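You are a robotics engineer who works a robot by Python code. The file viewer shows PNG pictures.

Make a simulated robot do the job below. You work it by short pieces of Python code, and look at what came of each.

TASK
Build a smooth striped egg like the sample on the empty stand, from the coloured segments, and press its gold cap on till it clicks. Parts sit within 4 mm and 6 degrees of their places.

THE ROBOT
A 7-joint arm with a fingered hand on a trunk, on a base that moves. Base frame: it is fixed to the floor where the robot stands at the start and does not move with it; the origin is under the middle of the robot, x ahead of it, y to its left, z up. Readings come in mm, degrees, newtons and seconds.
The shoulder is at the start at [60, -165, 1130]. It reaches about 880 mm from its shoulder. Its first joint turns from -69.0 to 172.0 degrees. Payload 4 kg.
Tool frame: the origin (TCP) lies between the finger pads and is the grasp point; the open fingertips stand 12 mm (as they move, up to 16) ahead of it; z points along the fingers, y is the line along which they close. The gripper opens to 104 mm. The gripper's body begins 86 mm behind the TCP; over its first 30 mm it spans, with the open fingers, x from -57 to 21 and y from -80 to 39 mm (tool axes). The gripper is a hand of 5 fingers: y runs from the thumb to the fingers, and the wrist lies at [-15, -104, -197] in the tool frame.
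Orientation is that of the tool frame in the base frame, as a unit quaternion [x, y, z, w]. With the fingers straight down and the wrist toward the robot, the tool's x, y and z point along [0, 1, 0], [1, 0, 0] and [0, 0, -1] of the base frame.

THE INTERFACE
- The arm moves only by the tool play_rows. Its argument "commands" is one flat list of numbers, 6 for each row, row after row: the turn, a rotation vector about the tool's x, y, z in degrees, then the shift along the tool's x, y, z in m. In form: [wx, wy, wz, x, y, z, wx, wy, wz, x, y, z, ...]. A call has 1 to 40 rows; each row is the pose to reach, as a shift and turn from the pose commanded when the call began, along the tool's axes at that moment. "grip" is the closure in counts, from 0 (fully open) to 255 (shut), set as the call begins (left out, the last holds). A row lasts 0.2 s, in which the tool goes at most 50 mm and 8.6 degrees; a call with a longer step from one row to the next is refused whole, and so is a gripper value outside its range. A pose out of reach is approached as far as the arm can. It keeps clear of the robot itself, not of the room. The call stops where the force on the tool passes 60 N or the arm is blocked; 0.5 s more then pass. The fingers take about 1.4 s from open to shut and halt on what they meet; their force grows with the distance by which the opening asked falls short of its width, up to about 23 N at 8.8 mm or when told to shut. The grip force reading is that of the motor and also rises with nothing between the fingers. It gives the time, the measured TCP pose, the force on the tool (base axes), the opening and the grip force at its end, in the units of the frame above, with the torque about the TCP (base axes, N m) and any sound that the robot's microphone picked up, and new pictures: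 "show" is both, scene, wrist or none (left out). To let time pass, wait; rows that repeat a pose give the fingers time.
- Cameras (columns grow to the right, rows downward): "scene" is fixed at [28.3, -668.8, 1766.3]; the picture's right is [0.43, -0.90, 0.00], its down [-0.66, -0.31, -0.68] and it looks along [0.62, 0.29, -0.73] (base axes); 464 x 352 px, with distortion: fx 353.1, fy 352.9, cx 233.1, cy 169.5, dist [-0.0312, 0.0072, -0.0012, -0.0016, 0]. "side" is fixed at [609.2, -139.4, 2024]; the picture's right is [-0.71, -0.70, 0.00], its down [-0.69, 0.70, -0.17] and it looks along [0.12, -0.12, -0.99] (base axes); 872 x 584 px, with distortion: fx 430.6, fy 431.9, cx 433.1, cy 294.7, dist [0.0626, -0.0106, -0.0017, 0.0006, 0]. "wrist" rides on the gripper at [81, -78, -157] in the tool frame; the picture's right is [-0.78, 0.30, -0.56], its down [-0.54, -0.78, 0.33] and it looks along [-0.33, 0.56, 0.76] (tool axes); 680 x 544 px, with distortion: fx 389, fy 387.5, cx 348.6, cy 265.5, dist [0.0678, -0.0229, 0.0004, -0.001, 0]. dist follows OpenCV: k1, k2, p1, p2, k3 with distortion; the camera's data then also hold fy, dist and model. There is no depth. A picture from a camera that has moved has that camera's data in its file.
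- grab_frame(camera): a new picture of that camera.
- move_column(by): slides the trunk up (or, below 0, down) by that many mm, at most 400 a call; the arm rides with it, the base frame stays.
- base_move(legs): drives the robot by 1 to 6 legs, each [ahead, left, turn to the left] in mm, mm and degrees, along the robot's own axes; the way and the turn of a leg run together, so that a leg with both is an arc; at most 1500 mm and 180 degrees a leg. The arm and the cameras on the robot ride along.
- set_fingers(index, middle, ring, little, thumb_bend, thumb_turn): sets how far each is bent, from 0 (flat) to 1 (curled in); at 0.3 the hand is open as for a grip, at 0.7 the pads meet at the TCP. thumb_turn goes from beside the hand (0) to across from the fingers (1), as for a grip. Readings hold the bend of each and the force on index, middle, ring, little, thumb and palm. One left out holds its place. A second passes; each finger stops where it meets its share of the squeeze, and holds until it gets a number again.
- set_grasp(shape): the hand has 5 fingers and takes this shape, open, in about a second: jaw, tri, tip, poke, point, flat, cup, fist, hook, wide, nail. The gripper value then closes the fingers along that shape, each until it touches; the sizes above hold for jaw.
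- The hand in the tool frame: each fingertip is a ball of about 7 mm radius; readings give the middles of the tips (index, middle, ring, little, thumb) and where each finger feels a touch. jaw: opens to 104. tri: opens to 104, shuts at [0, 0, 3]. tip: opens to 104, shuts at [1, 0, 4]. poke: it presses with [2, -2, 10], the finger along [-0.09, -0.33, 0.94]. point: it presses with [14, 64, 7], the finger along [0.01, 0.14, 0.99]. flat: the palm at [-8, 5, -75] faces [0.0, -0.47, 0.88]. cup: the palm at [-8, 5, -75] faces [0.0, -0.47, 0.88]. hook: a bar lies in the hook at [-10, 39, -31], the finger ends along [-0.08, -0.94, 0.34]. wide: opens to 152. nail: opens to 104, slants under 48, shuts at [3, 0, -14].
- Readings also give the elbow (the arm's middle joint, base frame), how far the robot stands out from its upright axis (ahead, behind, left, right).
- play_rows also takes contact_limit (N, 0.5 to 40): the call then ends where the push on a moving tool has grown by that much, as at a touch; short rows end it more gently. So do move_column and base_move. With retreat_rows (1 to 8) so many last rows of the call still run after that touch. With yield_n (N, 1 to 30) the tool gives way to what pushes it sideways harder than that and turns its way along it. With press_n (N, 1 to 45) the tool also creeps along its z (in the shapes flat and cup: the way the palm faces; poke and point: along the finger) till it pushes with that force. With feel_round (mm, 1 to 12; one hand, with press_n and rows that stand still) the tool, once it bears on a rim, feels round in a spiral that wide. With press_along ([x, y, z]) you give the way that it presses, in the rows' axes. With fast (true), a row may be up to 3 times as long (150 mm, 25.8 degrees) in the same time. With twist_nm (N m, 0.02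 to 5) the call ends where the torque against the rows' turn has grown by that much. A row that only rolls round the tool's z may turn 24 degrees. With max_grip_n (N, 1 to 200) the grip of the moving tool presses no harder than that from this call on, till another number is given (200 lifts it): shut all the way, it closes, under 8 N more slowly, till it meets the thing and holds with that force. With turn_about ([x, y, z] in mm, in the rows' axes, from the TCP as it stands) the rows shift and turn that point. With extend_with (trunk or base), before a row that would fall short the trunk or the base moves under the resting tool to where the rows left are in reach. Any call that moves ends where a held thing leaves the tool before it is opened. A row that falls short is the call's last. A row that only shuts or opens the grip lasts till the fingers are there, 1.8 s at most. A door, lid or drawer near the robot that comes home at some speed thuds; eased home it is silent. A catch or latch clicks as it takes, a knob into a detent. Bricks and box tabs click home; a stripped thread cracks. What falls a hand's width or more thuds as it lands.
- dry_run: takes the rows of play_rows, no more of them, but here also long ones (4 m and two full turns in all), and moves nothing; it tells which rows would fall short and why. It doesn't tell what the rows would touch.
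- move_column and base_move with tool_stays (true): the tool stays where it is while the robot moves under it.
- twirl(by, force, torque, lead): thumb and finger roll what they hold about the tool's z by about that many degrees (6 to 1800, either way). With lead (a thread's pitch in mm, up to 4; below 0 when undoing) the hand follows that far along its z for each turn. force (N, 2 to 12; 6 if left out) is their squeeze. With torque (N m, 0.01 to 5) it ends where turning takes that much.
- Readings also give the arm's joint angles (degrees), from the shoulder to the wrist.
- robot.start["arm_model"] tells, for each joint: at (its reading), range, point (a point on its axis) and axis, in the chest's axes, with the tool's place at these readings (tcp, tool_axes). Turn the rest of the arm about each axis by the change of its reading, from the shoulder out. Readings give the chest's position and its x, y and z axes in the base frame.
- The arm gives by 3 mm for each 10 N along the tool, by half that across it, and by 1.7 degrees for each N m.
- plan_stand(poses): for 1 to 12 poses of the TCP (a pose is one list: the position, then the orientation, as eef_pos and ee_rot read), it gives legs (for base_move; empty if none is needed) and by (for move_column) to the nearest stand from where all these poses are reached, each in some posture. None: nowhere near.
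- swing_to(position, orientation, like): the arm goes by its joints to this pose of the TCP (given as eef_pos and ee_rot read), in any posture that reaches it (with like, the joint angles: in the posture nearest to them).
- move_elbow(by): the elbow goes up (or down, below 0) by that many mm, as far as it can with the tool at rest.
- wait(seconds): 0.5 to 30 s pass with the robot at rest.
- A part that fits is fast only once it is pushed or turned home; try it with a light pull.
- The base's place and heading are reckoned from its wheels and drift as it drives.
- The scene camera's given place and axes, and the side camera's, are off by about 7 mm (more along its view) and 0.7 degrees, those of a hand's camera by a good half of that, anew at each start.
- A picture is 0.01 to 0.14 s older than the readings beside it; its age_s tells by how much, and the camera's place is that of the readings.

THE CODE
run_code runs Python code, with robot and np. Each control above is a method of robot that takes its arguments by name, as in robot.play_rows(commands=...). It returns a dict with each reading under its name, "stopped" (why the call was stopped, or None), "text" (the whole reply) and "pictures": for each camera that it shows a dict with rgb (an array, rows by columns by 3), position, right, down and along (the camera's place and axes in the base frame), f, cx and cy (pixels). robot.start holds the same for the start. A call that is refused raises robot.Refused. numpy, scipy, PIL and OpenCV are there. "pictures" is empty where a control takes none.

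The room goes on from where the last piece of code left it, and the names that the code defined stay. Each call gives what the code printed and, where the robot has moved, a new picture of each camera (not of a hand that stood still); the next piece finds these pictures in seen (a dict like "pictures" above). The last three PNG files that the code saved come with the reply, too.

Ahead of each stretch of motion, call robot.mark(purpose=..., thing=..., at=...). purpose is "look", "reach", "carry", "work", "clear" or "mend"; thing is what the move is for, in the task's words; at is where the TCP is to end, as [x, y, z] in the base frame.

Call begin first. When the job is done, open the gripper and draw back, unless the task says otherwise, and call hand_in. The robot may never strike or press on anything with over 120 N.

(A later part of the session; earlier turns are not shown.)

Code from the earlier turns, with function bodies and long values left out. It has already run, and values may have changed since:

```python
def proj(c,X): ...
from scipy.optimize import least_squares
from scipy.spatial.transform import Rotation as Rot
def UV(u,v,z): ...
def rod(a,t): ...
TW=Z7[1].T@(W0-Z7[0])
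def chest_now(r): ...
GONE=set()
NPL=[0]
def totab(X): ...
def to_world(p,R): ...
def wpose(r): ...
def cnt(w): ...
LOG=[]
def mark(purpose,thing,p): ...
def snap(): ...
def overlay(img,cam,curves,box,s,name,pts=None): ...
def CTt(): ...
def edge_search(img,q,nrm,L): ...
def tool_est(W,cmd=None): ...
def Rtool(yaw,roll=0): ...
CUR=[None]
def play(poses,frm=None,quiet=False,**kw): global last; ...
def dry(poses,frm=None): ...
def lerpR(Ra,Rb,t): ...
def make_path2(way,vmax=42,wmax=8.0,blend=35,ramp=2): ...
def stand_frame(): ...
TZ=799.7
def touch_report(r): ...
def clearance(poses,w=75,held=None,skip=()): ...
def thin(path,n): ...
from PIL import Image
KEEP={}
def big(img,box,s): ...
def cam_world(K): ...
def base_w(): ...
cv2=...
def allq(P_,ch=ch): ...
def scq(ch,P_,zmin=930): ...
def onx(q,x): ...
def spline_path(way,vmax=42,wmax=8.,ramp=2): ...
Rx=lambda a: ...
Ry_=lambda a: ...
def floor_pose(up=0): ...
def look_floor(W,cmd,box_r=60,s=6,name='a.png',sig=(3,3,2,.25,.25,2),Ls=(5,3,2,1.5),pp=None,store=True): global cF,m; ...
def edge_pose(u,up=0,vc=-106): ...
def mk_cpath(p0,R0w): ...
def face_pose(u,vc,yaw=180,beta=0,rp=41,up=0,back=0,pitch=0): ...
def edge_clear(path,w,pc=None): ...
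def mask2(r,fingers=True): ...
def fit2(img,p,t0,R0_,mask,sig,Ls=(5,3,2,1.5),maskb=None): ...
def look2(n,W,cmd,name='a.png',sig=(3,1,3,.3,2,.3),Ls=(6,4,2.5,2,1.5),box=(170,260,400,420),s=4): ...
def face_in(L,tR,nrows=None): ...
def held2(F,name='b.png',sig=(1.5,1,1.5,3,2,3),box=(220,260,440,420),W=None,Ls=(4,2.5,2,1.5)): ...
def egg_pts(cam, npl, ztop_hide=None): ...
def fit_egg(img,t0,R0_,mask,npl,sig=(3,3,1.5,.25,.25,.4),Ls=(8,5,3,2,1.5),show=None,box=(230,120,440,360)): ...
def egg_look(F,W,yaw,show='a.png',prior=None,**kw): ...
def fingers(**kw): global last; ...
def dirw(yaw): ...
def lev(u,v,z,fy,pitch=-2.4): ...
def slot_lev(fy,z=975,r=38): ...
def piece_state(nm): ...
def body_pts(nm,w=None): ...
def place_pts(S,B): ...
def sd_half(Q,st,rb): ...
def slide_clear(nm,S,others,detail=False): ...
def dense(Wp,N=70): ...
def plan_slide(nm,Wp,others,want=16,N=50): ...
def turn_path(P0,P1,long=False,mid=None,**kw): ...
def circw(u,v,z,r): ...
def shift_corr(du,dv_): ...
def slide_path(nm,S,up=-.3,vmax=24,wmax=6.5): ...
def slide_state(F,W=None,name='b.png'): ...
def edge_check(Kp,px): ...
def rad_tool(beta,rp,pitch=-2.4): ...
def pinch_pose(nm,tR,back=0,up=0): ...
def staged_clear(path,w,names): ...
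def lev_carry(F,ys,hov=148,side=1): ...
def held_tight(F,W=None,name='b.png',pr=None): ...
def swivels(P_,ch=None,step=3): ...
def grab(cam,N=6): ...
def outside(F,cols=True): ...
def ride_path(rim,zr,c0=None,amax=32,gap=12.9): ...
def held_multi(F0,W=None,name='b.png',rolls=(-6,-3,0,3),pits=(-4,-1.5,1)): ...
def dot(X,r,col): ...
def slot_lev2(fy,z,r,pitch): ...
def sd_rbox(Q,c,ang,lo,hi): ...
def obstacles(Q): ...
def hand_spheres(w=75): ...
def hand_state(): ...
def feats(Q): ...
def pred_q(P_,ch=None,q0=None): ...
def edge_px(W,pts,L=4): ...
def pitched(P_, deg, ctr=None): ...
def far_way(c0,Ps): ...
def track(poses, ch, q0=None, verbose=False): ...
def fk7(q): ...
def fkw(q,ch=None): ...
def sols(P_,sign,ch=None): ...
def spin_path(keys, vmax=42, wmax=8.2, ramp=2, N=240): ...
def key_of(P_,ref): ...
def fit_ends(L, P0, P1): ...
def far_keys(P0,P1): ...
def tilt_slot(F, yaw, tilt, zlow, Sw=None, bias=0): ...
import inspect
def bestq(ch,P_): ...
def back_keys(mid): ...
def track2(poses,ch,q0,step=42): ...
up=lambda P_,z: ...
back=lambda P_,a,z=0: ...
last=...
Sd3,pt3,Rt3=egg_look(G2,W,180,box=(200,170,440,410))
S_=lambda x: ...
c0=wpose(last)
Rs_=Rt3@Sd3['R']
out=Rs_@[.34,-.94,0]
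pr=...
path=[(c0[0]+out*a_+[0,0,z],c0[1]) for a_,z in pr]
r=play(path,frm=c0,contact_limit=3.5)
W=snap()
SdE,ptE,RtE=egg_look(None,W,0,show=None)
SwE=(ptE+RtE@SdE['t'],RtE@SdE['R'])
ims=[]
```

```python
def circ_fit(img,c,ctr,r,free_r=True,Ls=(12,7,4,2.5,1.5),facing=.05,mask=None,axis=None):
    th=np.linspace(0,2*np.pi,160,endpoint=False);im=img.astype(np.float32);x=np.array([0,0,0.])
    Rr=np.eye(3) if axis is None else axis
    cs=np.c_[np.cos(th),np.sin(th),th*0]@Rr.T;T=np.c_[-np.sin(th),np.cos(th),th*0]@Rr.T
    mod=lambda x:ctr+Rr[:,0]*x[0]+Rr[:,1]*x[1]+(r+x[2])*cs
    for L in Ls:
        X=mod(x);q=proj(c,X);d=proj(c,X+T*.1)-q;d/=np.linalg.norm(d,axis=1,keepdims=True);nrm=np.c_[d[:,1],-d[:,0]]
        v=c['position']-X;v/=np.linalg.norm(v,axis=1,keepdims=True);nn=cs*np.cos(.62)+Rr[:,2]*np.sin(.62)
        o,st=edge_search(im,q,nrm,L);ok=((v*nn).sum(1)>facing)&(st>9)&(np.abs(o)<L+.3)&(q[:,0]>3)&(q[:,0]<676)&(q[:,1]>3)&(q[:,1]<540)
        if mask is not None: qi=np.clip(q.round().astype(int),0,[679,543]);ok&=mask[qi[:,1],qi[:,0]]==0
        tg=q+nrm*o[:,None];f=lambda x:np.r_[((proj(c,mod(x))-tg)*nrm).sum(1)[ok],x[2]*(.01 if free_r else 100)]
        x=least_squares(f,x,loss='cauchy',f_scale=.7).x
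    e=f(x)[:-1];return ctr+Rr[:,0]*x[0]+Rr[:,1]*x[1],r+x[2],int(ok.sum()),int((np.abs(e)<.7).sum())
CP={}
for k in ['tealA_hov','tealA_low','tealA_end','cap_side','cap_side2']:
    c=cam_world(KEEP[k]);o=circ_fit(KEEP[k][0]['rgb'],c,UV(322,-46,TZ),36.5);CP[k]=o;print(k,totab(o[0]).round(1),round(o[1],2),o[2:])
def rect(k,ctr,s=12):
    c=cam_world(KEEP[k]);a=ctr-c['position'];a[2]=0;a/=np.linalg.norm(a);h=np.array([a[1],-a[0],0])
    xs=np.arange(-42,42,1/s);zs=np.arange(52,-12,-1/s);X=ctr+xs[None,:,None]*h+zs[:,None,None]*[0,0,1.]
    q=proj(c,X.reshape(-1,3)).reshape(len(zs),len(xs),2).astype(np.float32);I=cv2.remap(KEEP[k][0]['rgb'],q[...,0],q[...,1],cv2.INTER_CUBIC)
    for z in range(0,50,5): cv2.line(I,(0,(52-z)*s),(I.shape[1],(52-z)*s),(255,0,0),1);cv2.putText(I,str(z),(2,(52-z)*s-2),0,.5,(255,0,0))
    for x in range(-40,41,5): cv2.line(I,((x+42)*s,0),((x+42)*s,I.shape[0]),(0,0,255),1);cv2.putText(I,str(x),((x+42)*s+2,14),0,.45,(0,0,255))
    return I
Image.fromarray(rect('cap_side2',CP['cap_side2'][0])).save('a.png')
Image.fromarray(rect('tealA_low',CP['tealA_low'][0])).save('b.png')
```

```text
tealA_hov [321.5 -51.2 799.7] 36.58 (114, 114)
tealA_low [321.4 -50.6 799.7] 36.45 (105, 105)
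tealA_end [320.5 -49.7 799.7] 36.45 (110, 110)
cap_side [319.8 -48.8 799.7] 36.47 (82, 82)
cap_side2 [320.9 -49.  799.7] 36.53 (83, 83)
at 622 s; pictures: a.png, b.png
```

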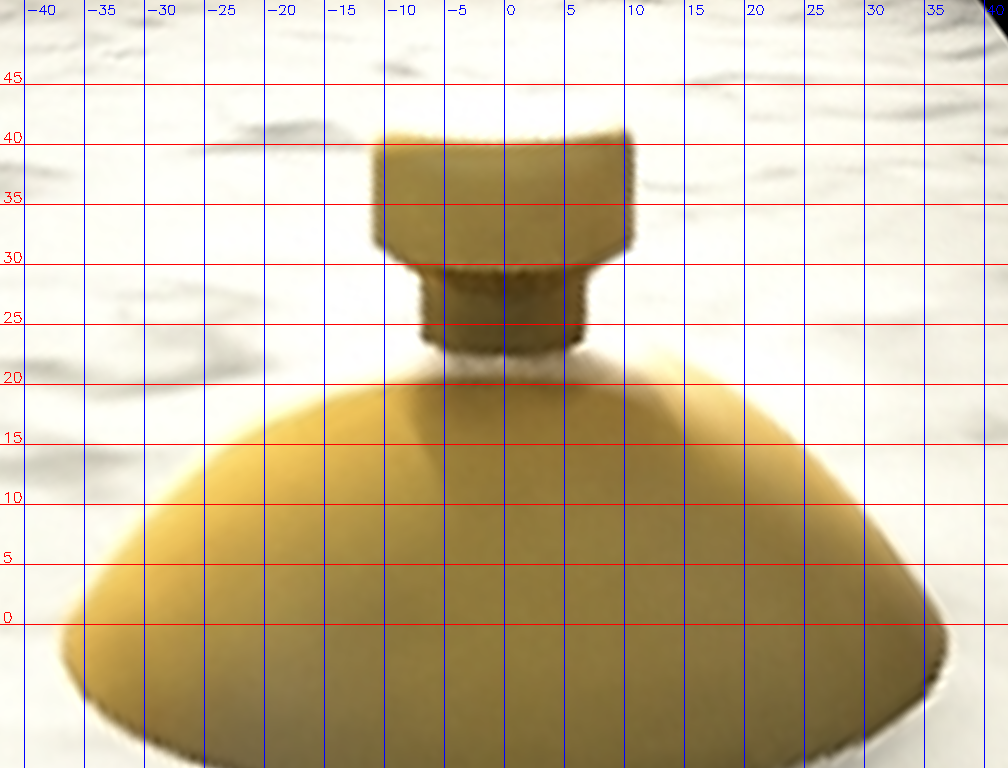

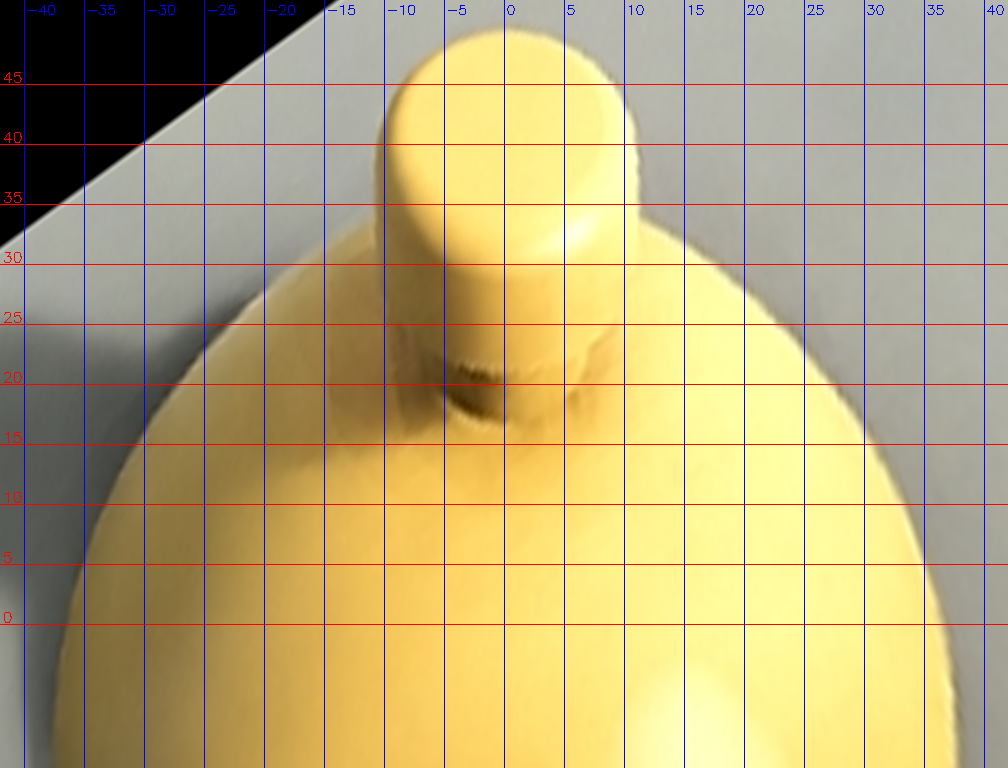

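```python
ch=to_world(*chest_now(last));q0=np.array(last['joint angles']);c0=CUR[0];print(q0.round(),base_w().round(),ch[0][2])
CAP=UV(321,-50,TZ);EG=SwE[0]+[0,0,126]
for y in range(-180,180,20):
    Pc=(CAP+[0,0,33],Rtool(y));Pe=(EG+[0,0,36],Rtool(y))
    ang=np.degrees(Rot.from_matrix(c0[1].T@Pc[1]).magnitude())
    print(y,round(ang),'cap',allq(Pc,ch),'| egg',allq(Pe,ch))
```

```text
[  47.   66.  -90.  118.   16.  -42. -113.] [ -85. -586.    9.] 1365.7
-180 79 cap None | egg [(17, [85, 19, -123, 42, 130, -98, -155]), (18, [87, 18, -128, 42, -45, 96, 24])]
-160 75 cap None | egg [(6, [78, 20, -100, 45, 101, -108, -165]), (16, [88, 15, -131, 45, -53, 97, 10])]
-140 76 cap [(19, [40, 19, 22, 32, -32, -95, 124]), (19, [40, 18, 27, 32, 143, 94, -58])] | egg [(1, [94, -21, 142, 52, -156, -83, 143]), (17, [90, 15, -129, 52, -64, 97, -1])]
-120 82 cap [(29, [49, 46, -78, 50, 53, -85, 141]), (37, [60, 46, -105, 50, -109, 78, -35])] | egg [(3, [95, 13, -138, 62, 112, -89, 168]), (18, [89, 18, -124, 62, -80, 97, -10])]
-100 90 cap [(36, [47, 53, -81, 62, 46, -78, 134]), (41, [59, 52, -104, 62, -123, 72, -41])] | egg [(12, [83, 25, -109, 73, 77, -102, 160]), (21, [91, 21, -124, 73, -91, 93, -19])]
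-80 102 cap [(45, [47, 58, -87, 71, 39, -69, 126]), (31, [63, 57, -112, 71, -132, 62, -47])] | egg [(21, [90, 26, -120, 83, 74, -92, 150]), (23, [90, 26, -120, 83, -106, 92, -30])]
-60 115 cap [(56, [43, 63, -84, 77, 30, -58, 116]), (21, [68, 60, -122, 77, -143, 51, -51])] | egg [(26, [88, 32, -117, 92, 60, -88, 138]), (26, [88, 32, -117, 92, -120, 88, -42])]
-40 129 cap [(64, [39, 67, -82, 79, 23, -44, 104]), (8, [68, 64, -125, 79, -156, 38, -58])] | egg [(32, [86, 38, -114, 99, 48, -82, 123]), (31, [86, 38, -114, 99, -132, 82, -57])]
-20 144 cap [(65, [27, 69, -69, 78, 23, -28, 82]), (11, [-1, 56, -20, 78, -152, 37, -130])] | egg [(40, [78, 46, -104, 104, 37, -75, 102]), (24, [88, 44, -118, 104, -139, 70, -71])]
0 160 cap [(61, [37, 71, -83, 73, 41, -10, 54]), (32, [28, 71, -71, 73, -132, 12, -138])] | egg [(38, [80, 52, -107, 106, 36, -59, 85]), (21, [91, 48, -121, 106, -142, 54, -87])]
20 176 cap [(52, [4, 34, 20, 65, 59, -56, -51]), (52, [41, 70, -88, 65, -29, 13, 110])] | egg [(40, [76, 56, -101, 104, 43, -45, 58]), (27, [76, 56, -101, 104, -137, 45, -122])]
40 168 cap [(40, [11, 39, 15, 53, 70, -65, -76]), (40, [11, 39, 15, 53, -110, 65, 104])] | egg [(45, [71, 58, -94, 99, 64, -37, 20]), (21, [90, 55, -120, 99, -115, 26, -150])]
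60 153 cap [(24, [23, 42, 5, 36, 76, -75, -99]), (24, [23, 42, 5, 36, -104, 75, 81])] | egg [(52, [67, 57, -86, 91, 91, -40, -23]), (30, [25, 25, -8, 91, -128, 84, 141])]
80 137 cap None | egg [(59, [59, 52, -72, 82, 102, -55, -54]), (49, [75, 53, -96, 82, -64, 46, 122])]
100 122 cap None | egg [(49, [67, 47, -82, 72, 115, -65, -78]), (52, [71, 47, -89, 72, -60, 63, 100])]
120 109 cap None | egg [(38, [76, 40, -96, 61, 126, -75, -100]), (41, [79, 40, -102, 61, -50, 73, 78])]
140 96 cap None | egg [(29, [81, 32, -106, 52, 131, -85, -120]), (31, [83, 32, -112, 52, -44, 84, 59])]
160 86 cap None | egg [(22, [85, 24, -120, 44, 136, -92, -139]), (22, [85, 24, -120, 44, -44, 92, 41])]
at 622 s; pictures: none, as the robot has not moved
```

```python
c0=CUR[0];CAND={}
for y in (-20,0,20,35):
  for lg in (False,True):
    Ph=(CAP+[0,0,33+55],Rtool(y));P1=back(c0,25,12)
    mid=UV(200,-140,1030)
    tp=turn_path(P1,Ph,long=lg,mid=mid,ramp=0)
    path=spline_path([c0,P1]+tp[2::2][:-1]+[Ph])
    Pc=(CAP+[0,0,30],Rtool(y));Pe=(EG+[0,0,36],Rtool(y))
    s,chain=track2(thin([c0]+path,18),ch,q0)
    d=dry(thin(path,30)+[Pc,up(Pc,120),(UV(130,-30,1030),Pc[1]),up(Pe,30),Pe],c0);CAND[y,lg]=path
    print(y,lg,len(path),s,chain[-1] if chain is not None else None,clearance(path,40),d[:130])
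```

```text
-20 False 21 -99 [ -1  26  24  87  20 -60   7] {'egg': (24, 'row', 0, 'sph', 0)} would fall short: row 8, 9, 10, 11, 12, 13, 14, 15, 16, 17, 18, 19, 20, 21, 22, 23, 24, 25, 26 (row 8: joint 3, 7 at its end (1 is
-20 True 30 17 [  2  22  29  87  18 -62   1] {'egg': (24, 'row', 0, 'sph', 0)} every row is in reach
0 False 23 -99 [ -1  30  25  82  39 -60 -19] {'egg': (24, 'row', 0, 'sph', 0)} would fall short: row 8, 9, 10, 11, 12, 13, 14, 15, 16, 17, 18, 19, 20, 21, 22, 23, 24, 25, 26, 27, 28 (row 8: joint 7 at its end 
0 True 28 17 [  8  18  39  82  28 -68 -33] {'egg': (24, 'row', 0, 'sph', 0)} every row is in reach
20 False 25 -99 [  2  35  25  75  55 -64 -45] {'egg': (24, 'row', 0, 'sph', 0)} would fall short: row 9, 10, 11, 12, 13, 14, 15, 16, 17, 18, 19, 20, 21, 22, 23, 24, 25, 26, 27, 28 (row 9: joint 3, 7 at its end 
20 True 26 17 [  7  27  34  75  46 -72 -51] {'egg': (24, 'row', 0, 'sph', 0)} every row is in reach
35 False 25 18 [  6  38  22  67  64 -70 -62] {'egg': (24, 'row', 0, 'sph', 0)} every row is in reach
35 True 27 -99 [  6  38  22  67  64 -70 -62] {'egg': (24, 'row', 0, 'sph', 0)} would fall short: row 10, 11, 12, 13, 14, 15, 16, 17, 18, 19, 20, 21, 22, 23, 24, 25, 26, 27, 28, 29, 30 (row 10: joint 3, 7 at it
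at 622 s; pictures: scene, wrist, side
```

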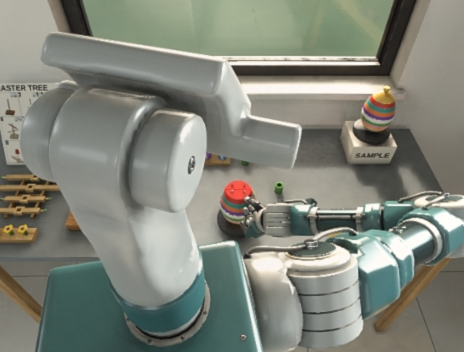

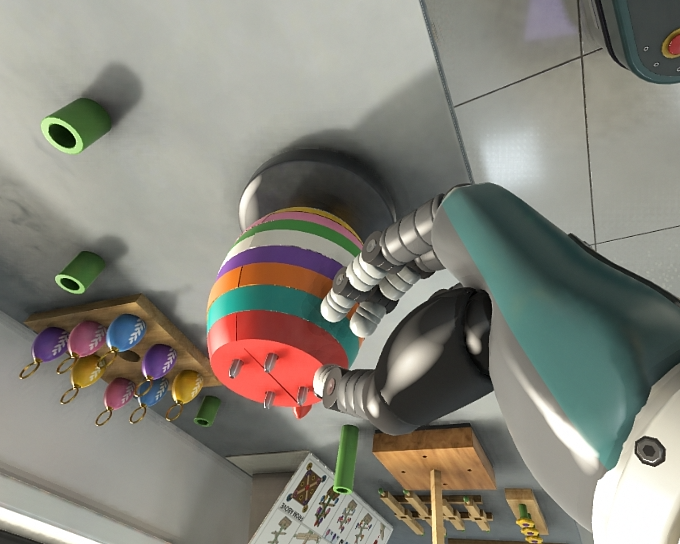

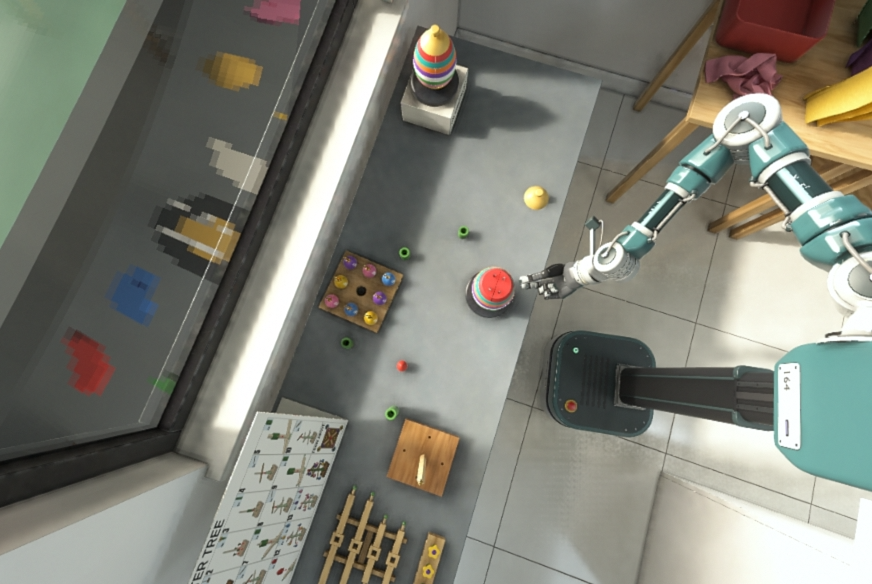

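```python
path=CAND[20,True]
for P_ in thin(path,9): print(totab(P_[0]).round(),'wrist',totab(P_[0]+P_[1]@TW).round(),'cam',totab(P_[0]+P_[1]@CTt()['position']).round())
cl=clearance(path,40);print(cl)
mark('reach','gold cap',CAP+[0,0,33])
r=play(path,frm=c0,grip=cnt(40))
W=snap();pt,Rt=tool_est(W,CUR[0]);cw=cam_world((W,pt,Rt))
o=circ_fit(W['rgb'],cw,CAP,36.5,mask=mask2(last));print(totab(o[0]).round(1),o[1:],last['fingertips'])
th=np.linspace(0,2*np.pi,100);cs=np.c_[np.cos(th),np.sin(th),th*0]
overlay(W['rgb'],cw,[o[0]+cs*o[1],o[0]+cs*10+[0,0,42],o[0]+cs*11+[0,0,32]],(220,190,440,400),4,'a.png')
```

```text
[ 29. -79. 967.] wrist [  88. -232. 1119.] cam [ 161. -162. 1087.]
[ 69. -98. 982.] wrist [ 116. -253. 1137.] cam [ 197. -206. 1086.]
[ 108. -105.  988.] wrist [ 141. -257. 1149.] cam [ 218. -242. 1076.]
[ 147. -107.  988.] wrist [ 169. -252. 1157.] cam [ 227. -268. 1069.]
[ 185. -105.  981.] wrist [ 201. -239. 1160.] cam [ 229. -279. 1064.]
[233. -95. 962.] wrist [ 252. -212. 1152.] cam [ 229. -265. 1062.]
[267. -82. 940.] wrist [ 294. -187. 1135.] cam [ 235. -235. 1060.]
[300. -64. 911.] wrist [ 340. -161. 1109.] cam [ 253. -191. 1054.]
[321. -50. 888.] wrist [ 371. -143. 1085.] cam [ 272. -156. 1047.]
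{'egg': (24, 'row', 0, 'sph', 0)}
t 628.4 stop None tcp [321.4 -48.8 886.8] yaw 20.0 err [ 1.3  0.2 -0.9] F [-0.1, 0.6, -0.1] w 39.3 ff [0.0, 0.0, 0.0, 0.0, 0.1, 0.1] q [ 35  77 -74  75 119 -16 -40] {}
[320.6 -54.9 799.7] (np.float64(36.65054584339247), 145, 144) [[8.9, 27.5, 3.8], [-8.8, 27.2, 4.5], [-25.3, -7.1, -54.5], [-36.0, -8.3, -61.8], [0.3, -28.5, 3.2]]
at 628 s; pictures: scene, wrist, side, a.png
```

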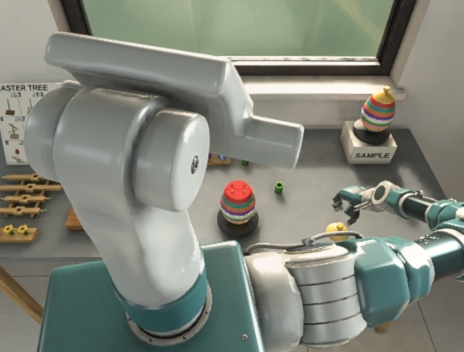

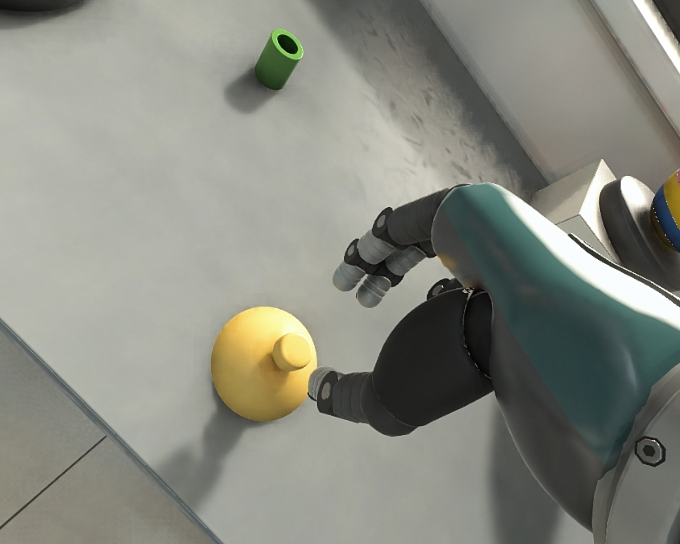

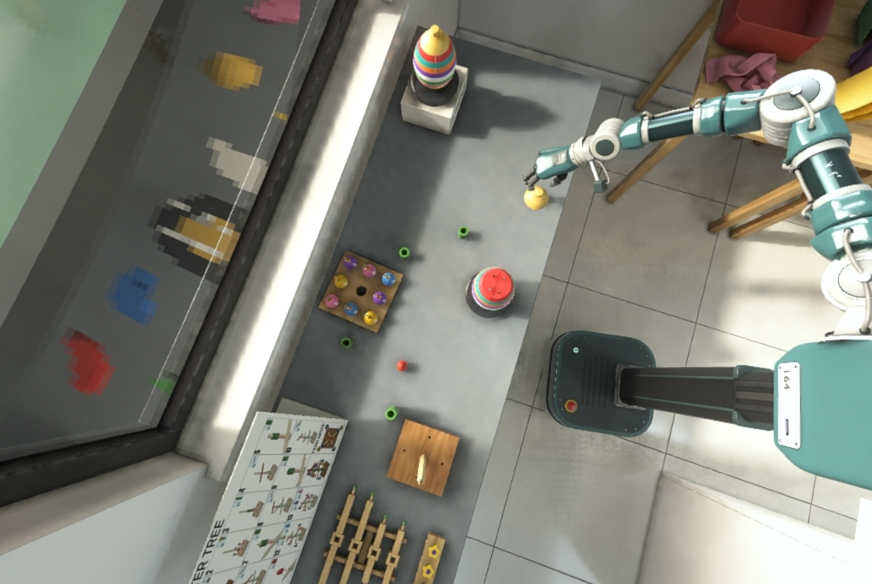

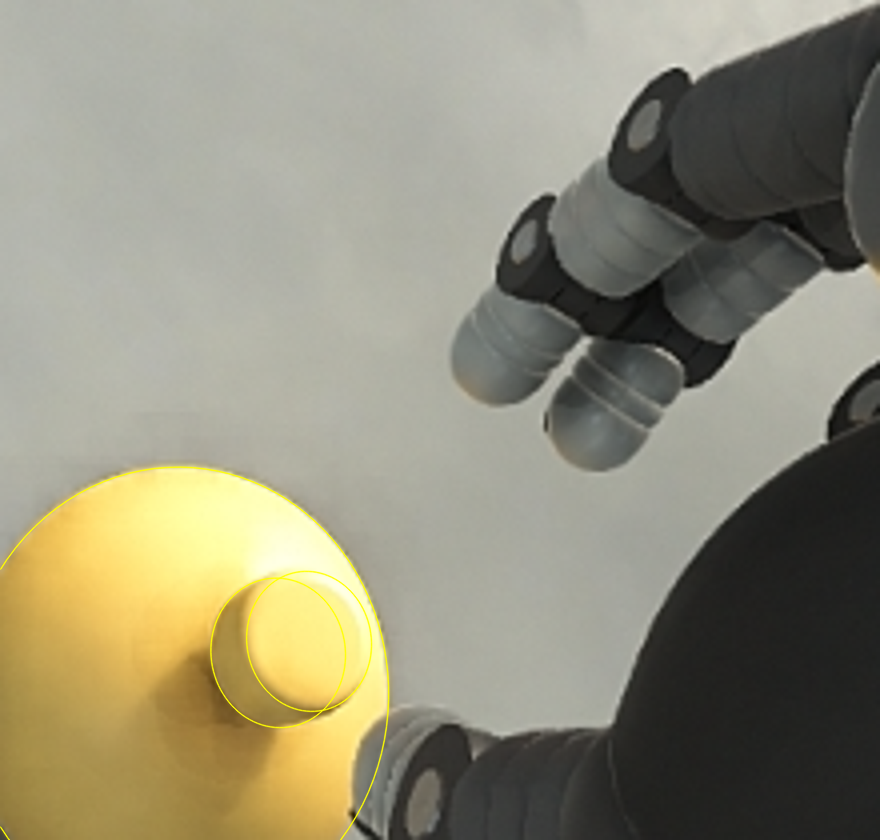

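```python
CAP=o[0].copy();Rg=Rtool(20)@rod(np.array([1.,0,0]),np.radians(-2.2))
def cap_pose(ctr,Rg,h): return ctr+[0,0,h]-Rg@[-.1,.5,3.6],Rg
Pg=cap_pose(CAP,Rg,29.6)
hs=[(.3,44),(.7,31),(1,19),(1,10),(1,4),(1,1),(1,0)]
path=[(np.r_[(pt+(Pg[0]-pt)*a)[:2],Pg[0][2]+h],lerpR(Rt,Rg,a)) for a,h in hs]
d=dry(path,(pt,Rt));print(d)
r=play(path,frm=(pt,Rt),contact_limit=4)
W=snap();pt,Rt=tool_est(W,CUR[0]);cw=cam_world((W,pt,Rt))
o=circ_fit(W['rgb'],cw,CAP,36.55,mask=mask2(last));print(totab(o[0]).round(1),o[1:])
print('tips from cap',[((pt+Rt@np.array(last['fingertips'][k])-o[0])@Rtool(20)).round(1) for k in(0,1,4)])
overlay(W['rgb'],cw,[o[0]+cs*o[1],o[0]+cs*10+[0,0,42],o[0]+cs*11+[0,0,32]],(220,220,440,430),4,'a.png')
```

```text
every row is in reach
t 631.3 stop None tcp [320.1 -55.4 832.9] yaw 20.1 err [-0.1  0.6  0. ] F [0.1, -0.8, -0.9] w 39.3 ff [0.1, 0.1, 0.0, 0.0, 0.0, 0.0] q [ 22  70 -62  68 132 -14 -60] {}
[320.3 -55.4 799.7] (np.float64(36.5754342402957), 96, 94)
tips from cap [array([  9. ,  27.3, -30.9]), array([ -8.7,  27.1, -30.1]), array([  0.3, -28.6, -29.3])]
at 631 s; pictures: scene, wrist, side, a.png
```

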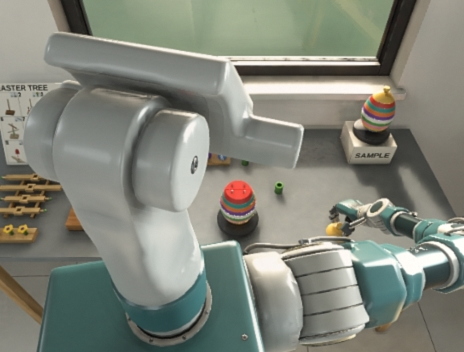

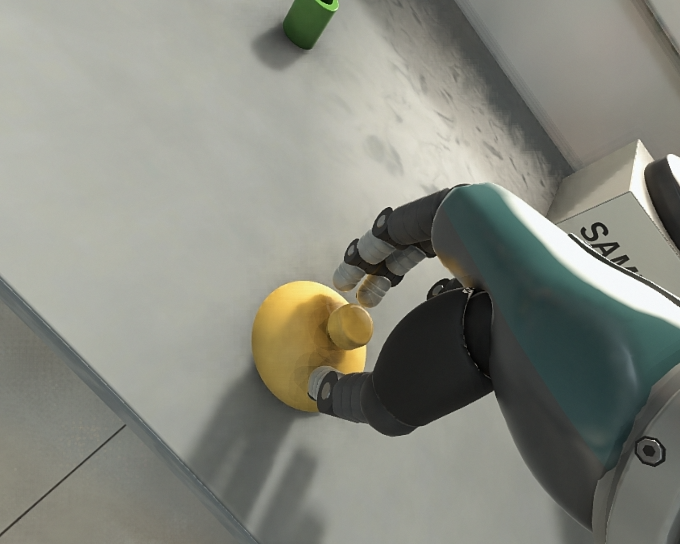

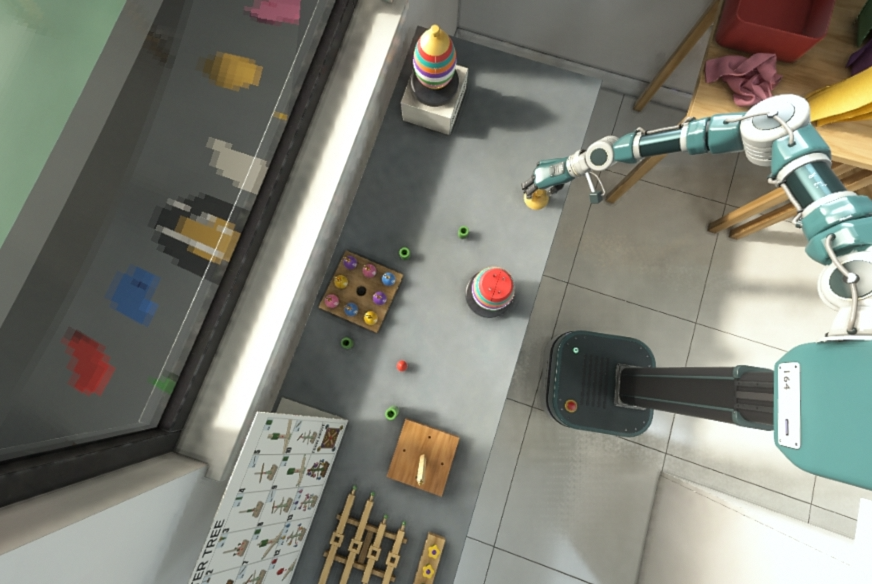

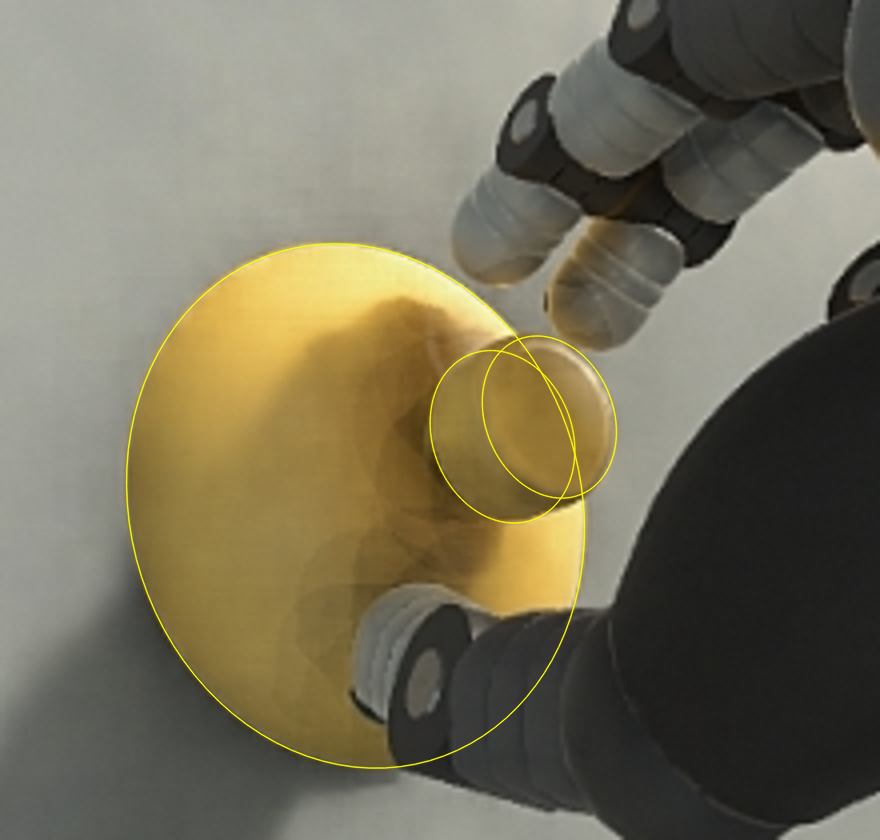

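```python
Cap0=dict(t=Rt.T@(o[0]-pt),R=Rt.T@np.eye(3))
r=play([CUR[0]]*7,grip=cnt(1),max_grip_n=14);print(last['fingertips'])
def fit_cap(img,C0,mask,sig=(2,2,2,3,3),Ls=(6,4,2.5,1.5),show='a.png',box=(220,220,440,430),knob=True):
    c=CTt();im=img.astype(np.float32);th=np.linspace(0,2*np.pi,140,endpoint=False);cs=np.c_[np.cos(th),np.sin(th),th*0];T0=np.c_[-cs[:,1],cs[:,0],th*0]
    cam=C0['R'].T@(c['position']-C0['t']);v=cam-cs*36.55;v/=np.linalg.norm(v,axis=1,keepdims=True)
    ok=(v*(cs*np.cos(.62)+[0,0,np.sin(.62)])).sum(1)>.08;X0=[cs[ok]*36.55];TT=[T0[ok]];Kk=[np.zeros(ok.sum())]
    if knob:
        h=cam[:2]/np.linalg.norm(cam[:2]);far=(cs[:,:2]@h<-.25)&(np.arange(140)%2==0)
        X0.append(cs[far]*KN[0]+[0,0,KN[1]]);TT.append(T0[far]);Kk.append(np.ones(far.sum()))
    X0=np.vstack(X0);TT=np.vstack(TT);Kk=np.concatenate(Kk);ctr=np.array([0,0,30.]);x=np.zeros(5)
    def model(x):
        R=C0['R']@Rot.from_rotvec(np.radians([x[3],x[4],0])).as_matrix();t=C0['t']+C0['R']@(x[:3]+ctr)-R@ctr;return X0@R.T+t,TT@R.T,R,t
    for L in Ls:
        X,T,R,t=model(x);q=proj(c,X);d=proj(c,X+T*.1)-q;d/=np.linalg.norm(d,axis=1,keepdims=True);nrm=np.c_[d[:,1],-d[:,0]]
        qi=np.clip(q.round().astype(int),0,[679,543]);o_,st=edge_search(im,q,nrm,L);ok=(mask[qi[:,1],qi[:,0]]==0)&(st>9)&(np.abs(o_)<L+.3);tg=q+nrm*o_[:,None]
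        f=lambda x:np.r_[((proj(c,model(x)[0])-tg)*nrm).sum(1)[ok]/.5,x/np.array(sig)]
        Sx=least_squares(f,x,loss='cauchy',f_scale=1.5);x=Sx.x
    X,_,R,t=model(x);e=f(x)[:-5]*.5
    if show:
        s=4;I=np.array(big(img,box,s))
        for a,k_ in zip((proj(c,X)-box[:2]+.5)*s,ok): cv2.circle(I,(int(a[0]),int(a[1])),1,(0,0,255) if k_ else (255,0,0),-1)
        Image.fromarray(I).save(show)
    print('cap x',x.round(2),'sd',np.sqrt(np.diag(np.linalg.pinv(Sx.jac.T@Sx.jac))).round(2),{int(k):(int((Kk[ok]==k).sum()),round(float(np.median(e[Kk[ok]==k])),2),round(float(np.median(np.abs(e[Kk[ok]==k]))),2)) for k in np.unique(Kk[ok])})
    return dict(t=t,R=R,x=x)
KN=[10.1,41.8]
print('before',end=' ');_=fit_cap(W['rgb'],Cap0,mask2(LOG[-2]),show=None)
W=snap();Cap=fit_cap(W['rgb'],Cap0,mask2(last,False))
print('tips in cap',[(Cap['R'].T@(np.array(last['fingertips'][k])-Cap['t'])).round(1) for k in(0,1,4)],'touch',[(Cap['R'].T@(np.array(last['touch'][k])-Cap['t'])).round(1) for k in(0,1,4) if last['touch'][k]])
```

```text
t 633.9 stop None tcp [319.7 -55.  834.8] yaw 20.1 err [0.1 1.1 1.9] F [0.0, 1.4, 2.9] w 10.8 ff [6.1, 12.3, 0.0, 0.0, 14.4, 0.0] q [ 22  70 -62  68 132 -14 -60] {'mean force': [0.08, 0.44, 1.34], 'touch': [[6.2, 5.1, 0.6], [-5.0, 7.6, 10.1], None, None, [0.7, -14.5, 2.1]]}
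[[7.9, 9.2, 4.1], [-8.6, 9.6, 3.9], [-25.1, -6.1, -63.1], [-36.7, -7.3, -68.1], [-0.9, -17.8, 2.9]]
before cap x [ 0.32 -0.22 -0.94  0.66 -0.06] sd [0.18 0.07 0.24 0.16 0.28] {0: (79, 0.02, 0.11), 1: (29, -0.09, 0.19)}
cap x [-2.13 -3.51 -0.21 -0.56  1.52] sd [0.14 0.08 0.19 0.15 0.26] {0: (92, 0.04, 0.2), 1: (29, -0.11, 0.11)}
tips in cap [array([ 2.6, 15.6, 30.3]), array([14.8,  4.5, 30.7]), array([ -9.5, -10.2,  29.9])] touch [array([ 0.8, 11.3, 33.6]), array([11.2,  5.8, 24.4]), array([-8.5, -6.7, 30.9])]
at 634 s; pictures: scene, wrist, side, a.png
```

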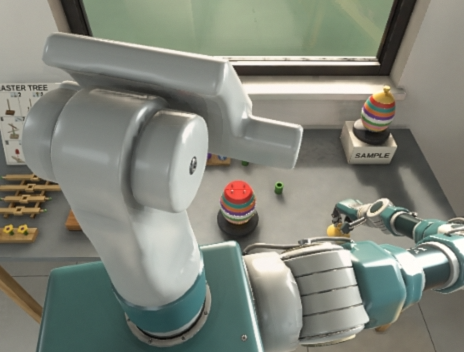

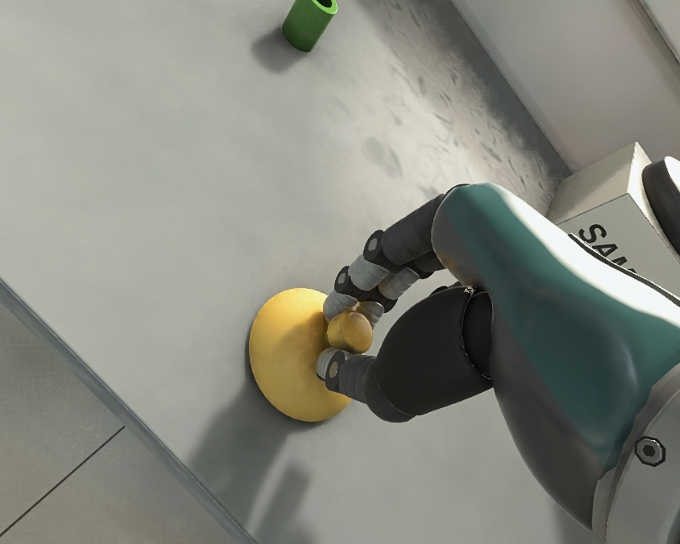

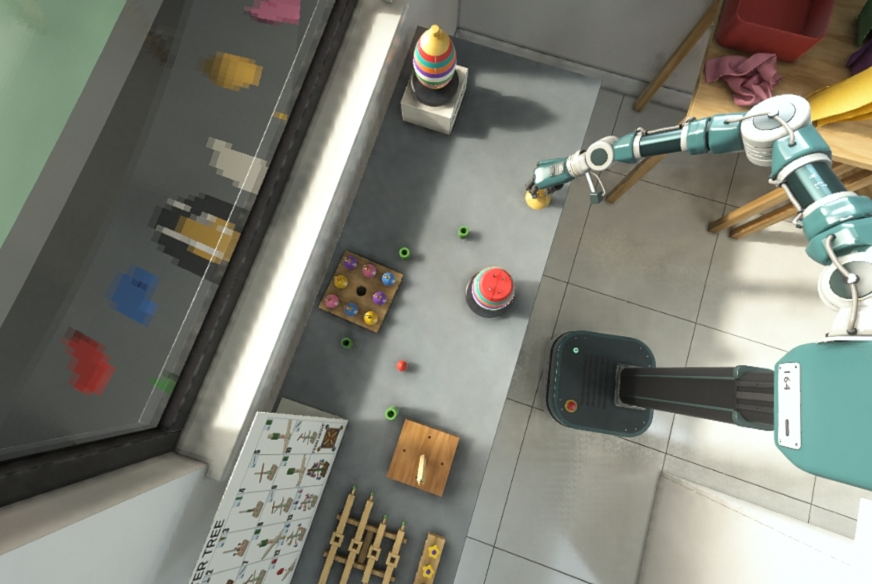

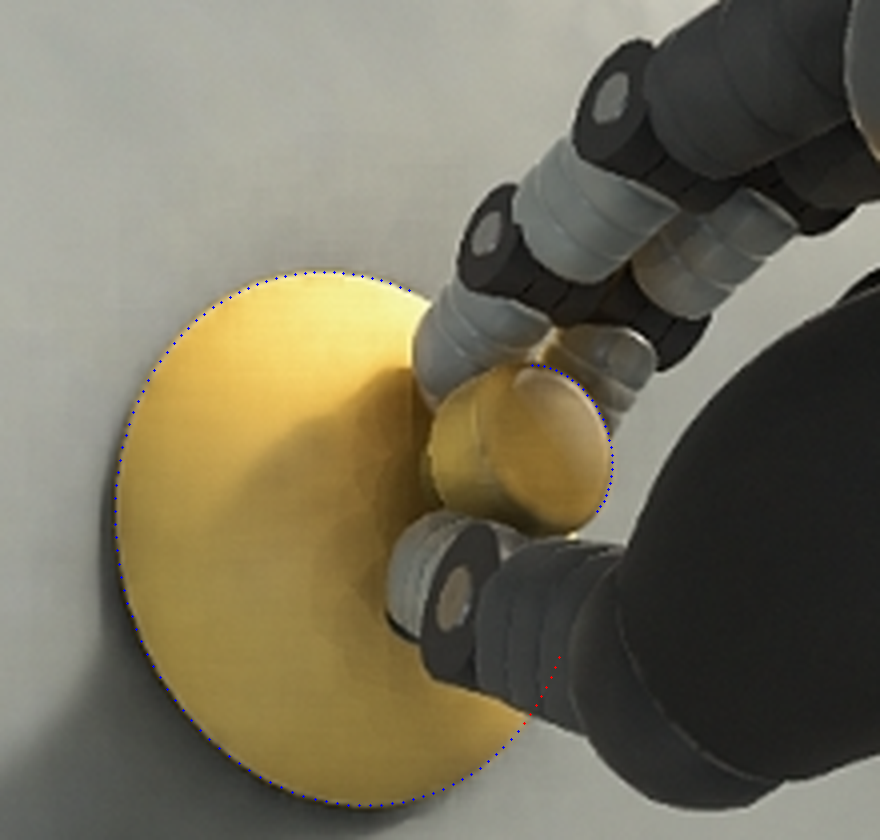

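```python
Wb=None
def cap_on(Cap,Sw,h,Rref):
    # tool pose that holds the cap level with its rim h above the red top
    up_=Sw[1][:,2];a=Rref@Cap['R'][:,2];ax=np.cross(a,up_);R=rod(ax/np.linalg.norm(ax),np.arcsin(np.linalg.norm(ax)))@Rref
    return Sw[0]+up_*(126+h)-R@Cap['t'],R
GONE.add('cap');c0=CUR[0];Sw0=(SwE[0],stand_frame()[1])
Ph=cap_on(Cap,Sw0,23,Rg)
path=make_path2([c0,up(c0,70),(UV(130,-25,Ph[0][2]+18),Ph[1]),up(Ph,16),Ph],blend=[55,70,14])
rim=[totab(a+R@Cap['t']).round().tolist() for a,R in path];print(rim)
d=dry(path+[cap_on(Cap,Sw0,-5,Rg)],c0);print(d,clearance(path,10,skip=('table',)))
if 'every' in d:
    mark('carry','gold cap',cap_on(Cap,Sw0,0,Rg)[0])
    r=play(path,frm=c0);W=snap();print(last['fingertips'])
    Cap=fit_cap(W['rgb'],Cap,mask2(last,False),Ls=(4,2.5,1.5))
```

```text
[[323.0, -60.0, 812.0], [322.0, -60.0, 839.0], [306.0, -57.0, 875.0], [277.0, -52.0, 902.0], [244.0, -47.0, 925.0], [212.0, -41.0, 948.0], [179.0, -36.0, 971.0], [144.0, -30.0, 989.0], [106.0, -23.0, 1000.0], [66.0, -16.0, 1003.0], [27.0, -8.0, 1003.0], [1.0, -4.0, 999.0], [-1.0, -3.0, 986.0]]
every row is in reach {}
t 637.6 stop None tcp [  -1.7   -1.4 1018.9] yaw 20.1 err [-0.5 -1.7 -1.4] F [-0.1, -0.1, -0.7] w 10.2 ff [6.7, 14.0, 0.0, 0.1, 15.6, 0.0] q [ 56  57 -74 107  38 -54  50] {'touch': [[6.3, 6.4, 0.6], [-4.6, 7.4, 7.0], None, None, [0.3, -16.1, 2.8]]}
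[[8.0, 9.4, 2.7], [-8.3, 10.6, 3.6], [-25.0, -4.6, -66.5], [-36.8, -5.0, -70.8], [-0.9, -17.8, 2.9]]
cap x [ 0.05  0.62 -0.12  2.71  3.25] sd [0.13 0.06 0.16 0.13 0.26] {0: (92, 0.03, 0.17), 1: (30, -0.12, 0.14)}
at 638 s; pictures: scene, wrist, side, a.png
```

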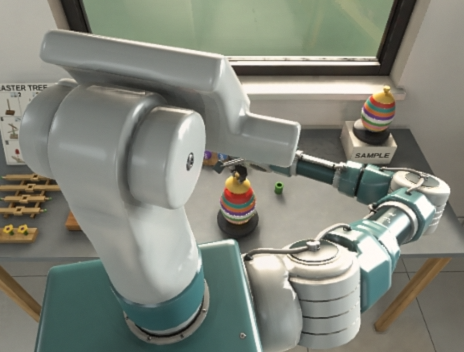

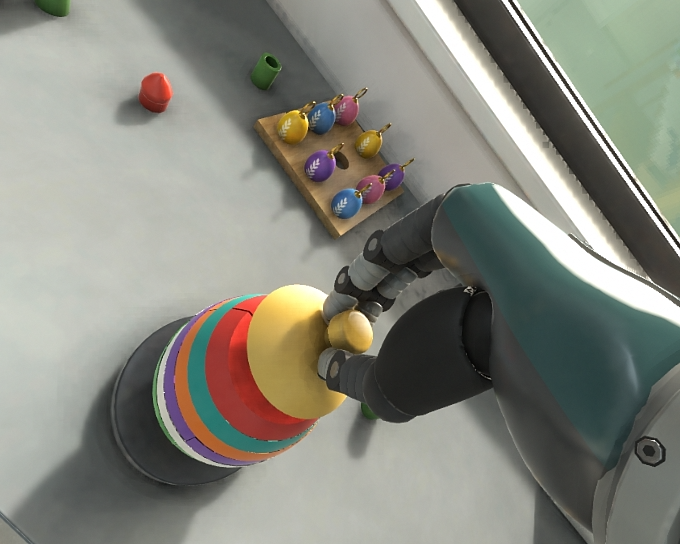

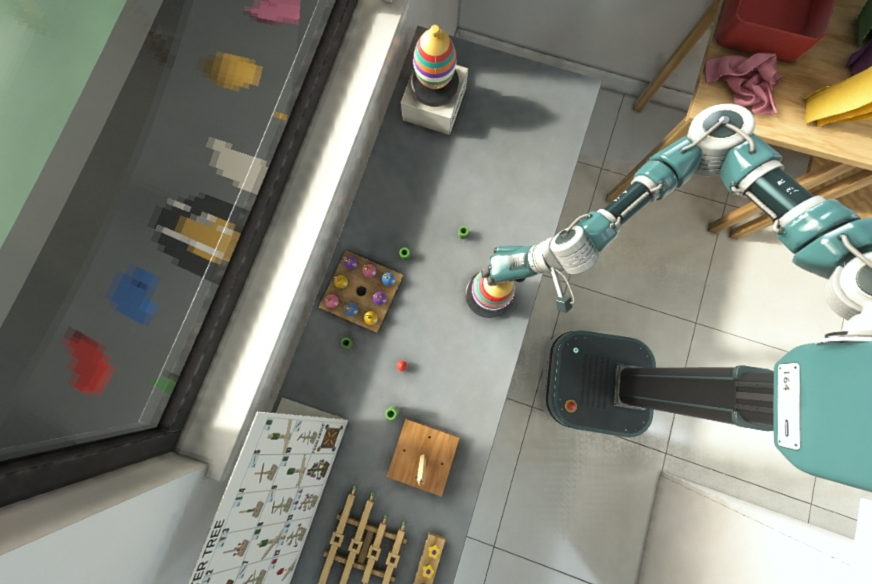

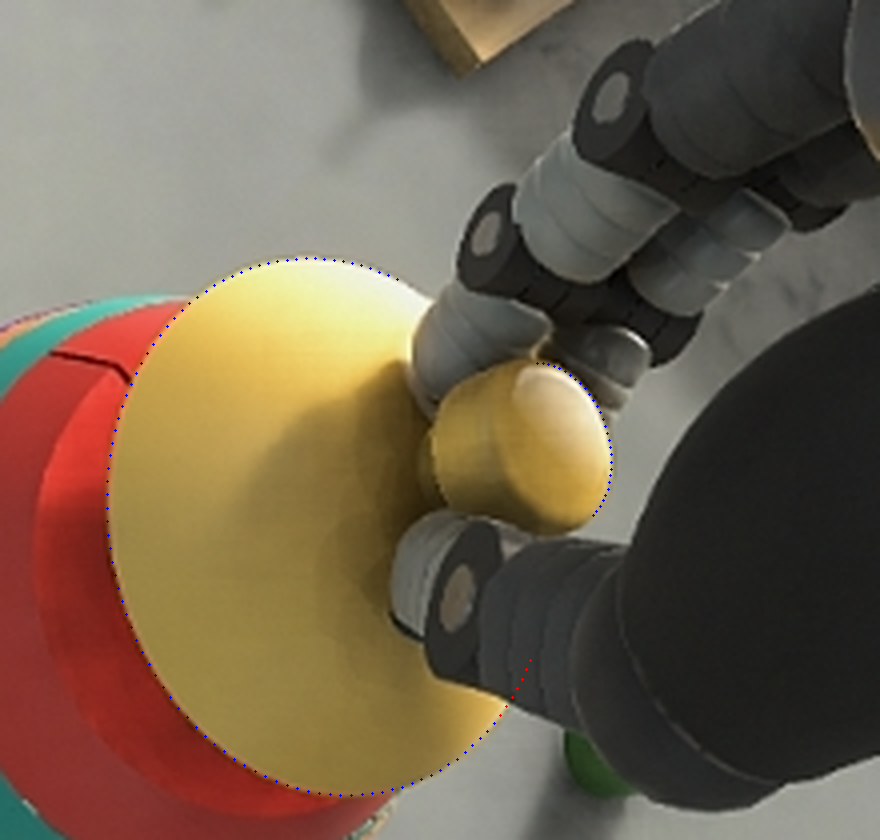

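```python
PROF=[(36.55,0),(33,5),(30,9.5),(25,14.5),(20,18.5),(15,21.5),(11,32),(11,42)]
def cap_mask(Cap,grow=3):
    X=np.vstack([cs*r_+[0,0,z] for r_,z in PROF])@Cap['R'].T+Cap['t'];q=proj(CTt(),X);m=np.zeros((544,680),np.uint8)
    cv2.fillConvexPoly(m,cv2.convexHull(q.round().astype(np.int32)),1);return cv2.dilate(m,np.ones((2*grow+1,2*grow+1),np.uint8))
def cap_egg(W,Cap,prior,show='b.png',**kw):
    pt,Rt=tool_est(W,CUR[0]);mk=(mask2(last)>0)|(cap_mask(Cap)>0)
    Sd=fit_egg(W['rgb'],Rt.T@(prior[0]-pt),Rt.T@prior[1],mk.astype(np.uint8),18,show=show,box=(130,250,400,490),**kw)
    print('stand',Sd['x'].round(2),Sd['n'],Sd['nin'],Sd['sd'].round(2),Sd['res'])
    a=Sd['R'].T@Cap['R'][:,2];print('cap from seat (u,v,up)',(Sd['R'].T@(Cap['t']-Sd['t'])-[0,0,126]).round(2),'lean(u,v) deg',np.degrees(a[:2]).round(1))
    return Sd,pt,Rt
Sd,pt,Rt=cap_egg(W,Cap,Sw0);print(totab(pt+Rt@Sd['t']).round(1))
```

```text
stand [-0.6  -1.01 -1.97  0.09 -0.58 -0.  ] 212 191 [0.12 0.18 0.52 0.16 0.16 0.4 ] {6: (51, -0.33, 0.44), 7: (58, 0.2, 0.22), 8: (67, -0.05, 0.15), 9: (36, 0.14, 0.19)}
cap from seat (u,v,up) [-1.08 -0.26 24.57] lean(u,v) deg [4.5 1.7]
[ -0.1  -4.1 835.4]
at 638 s; pictures: b.png
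```

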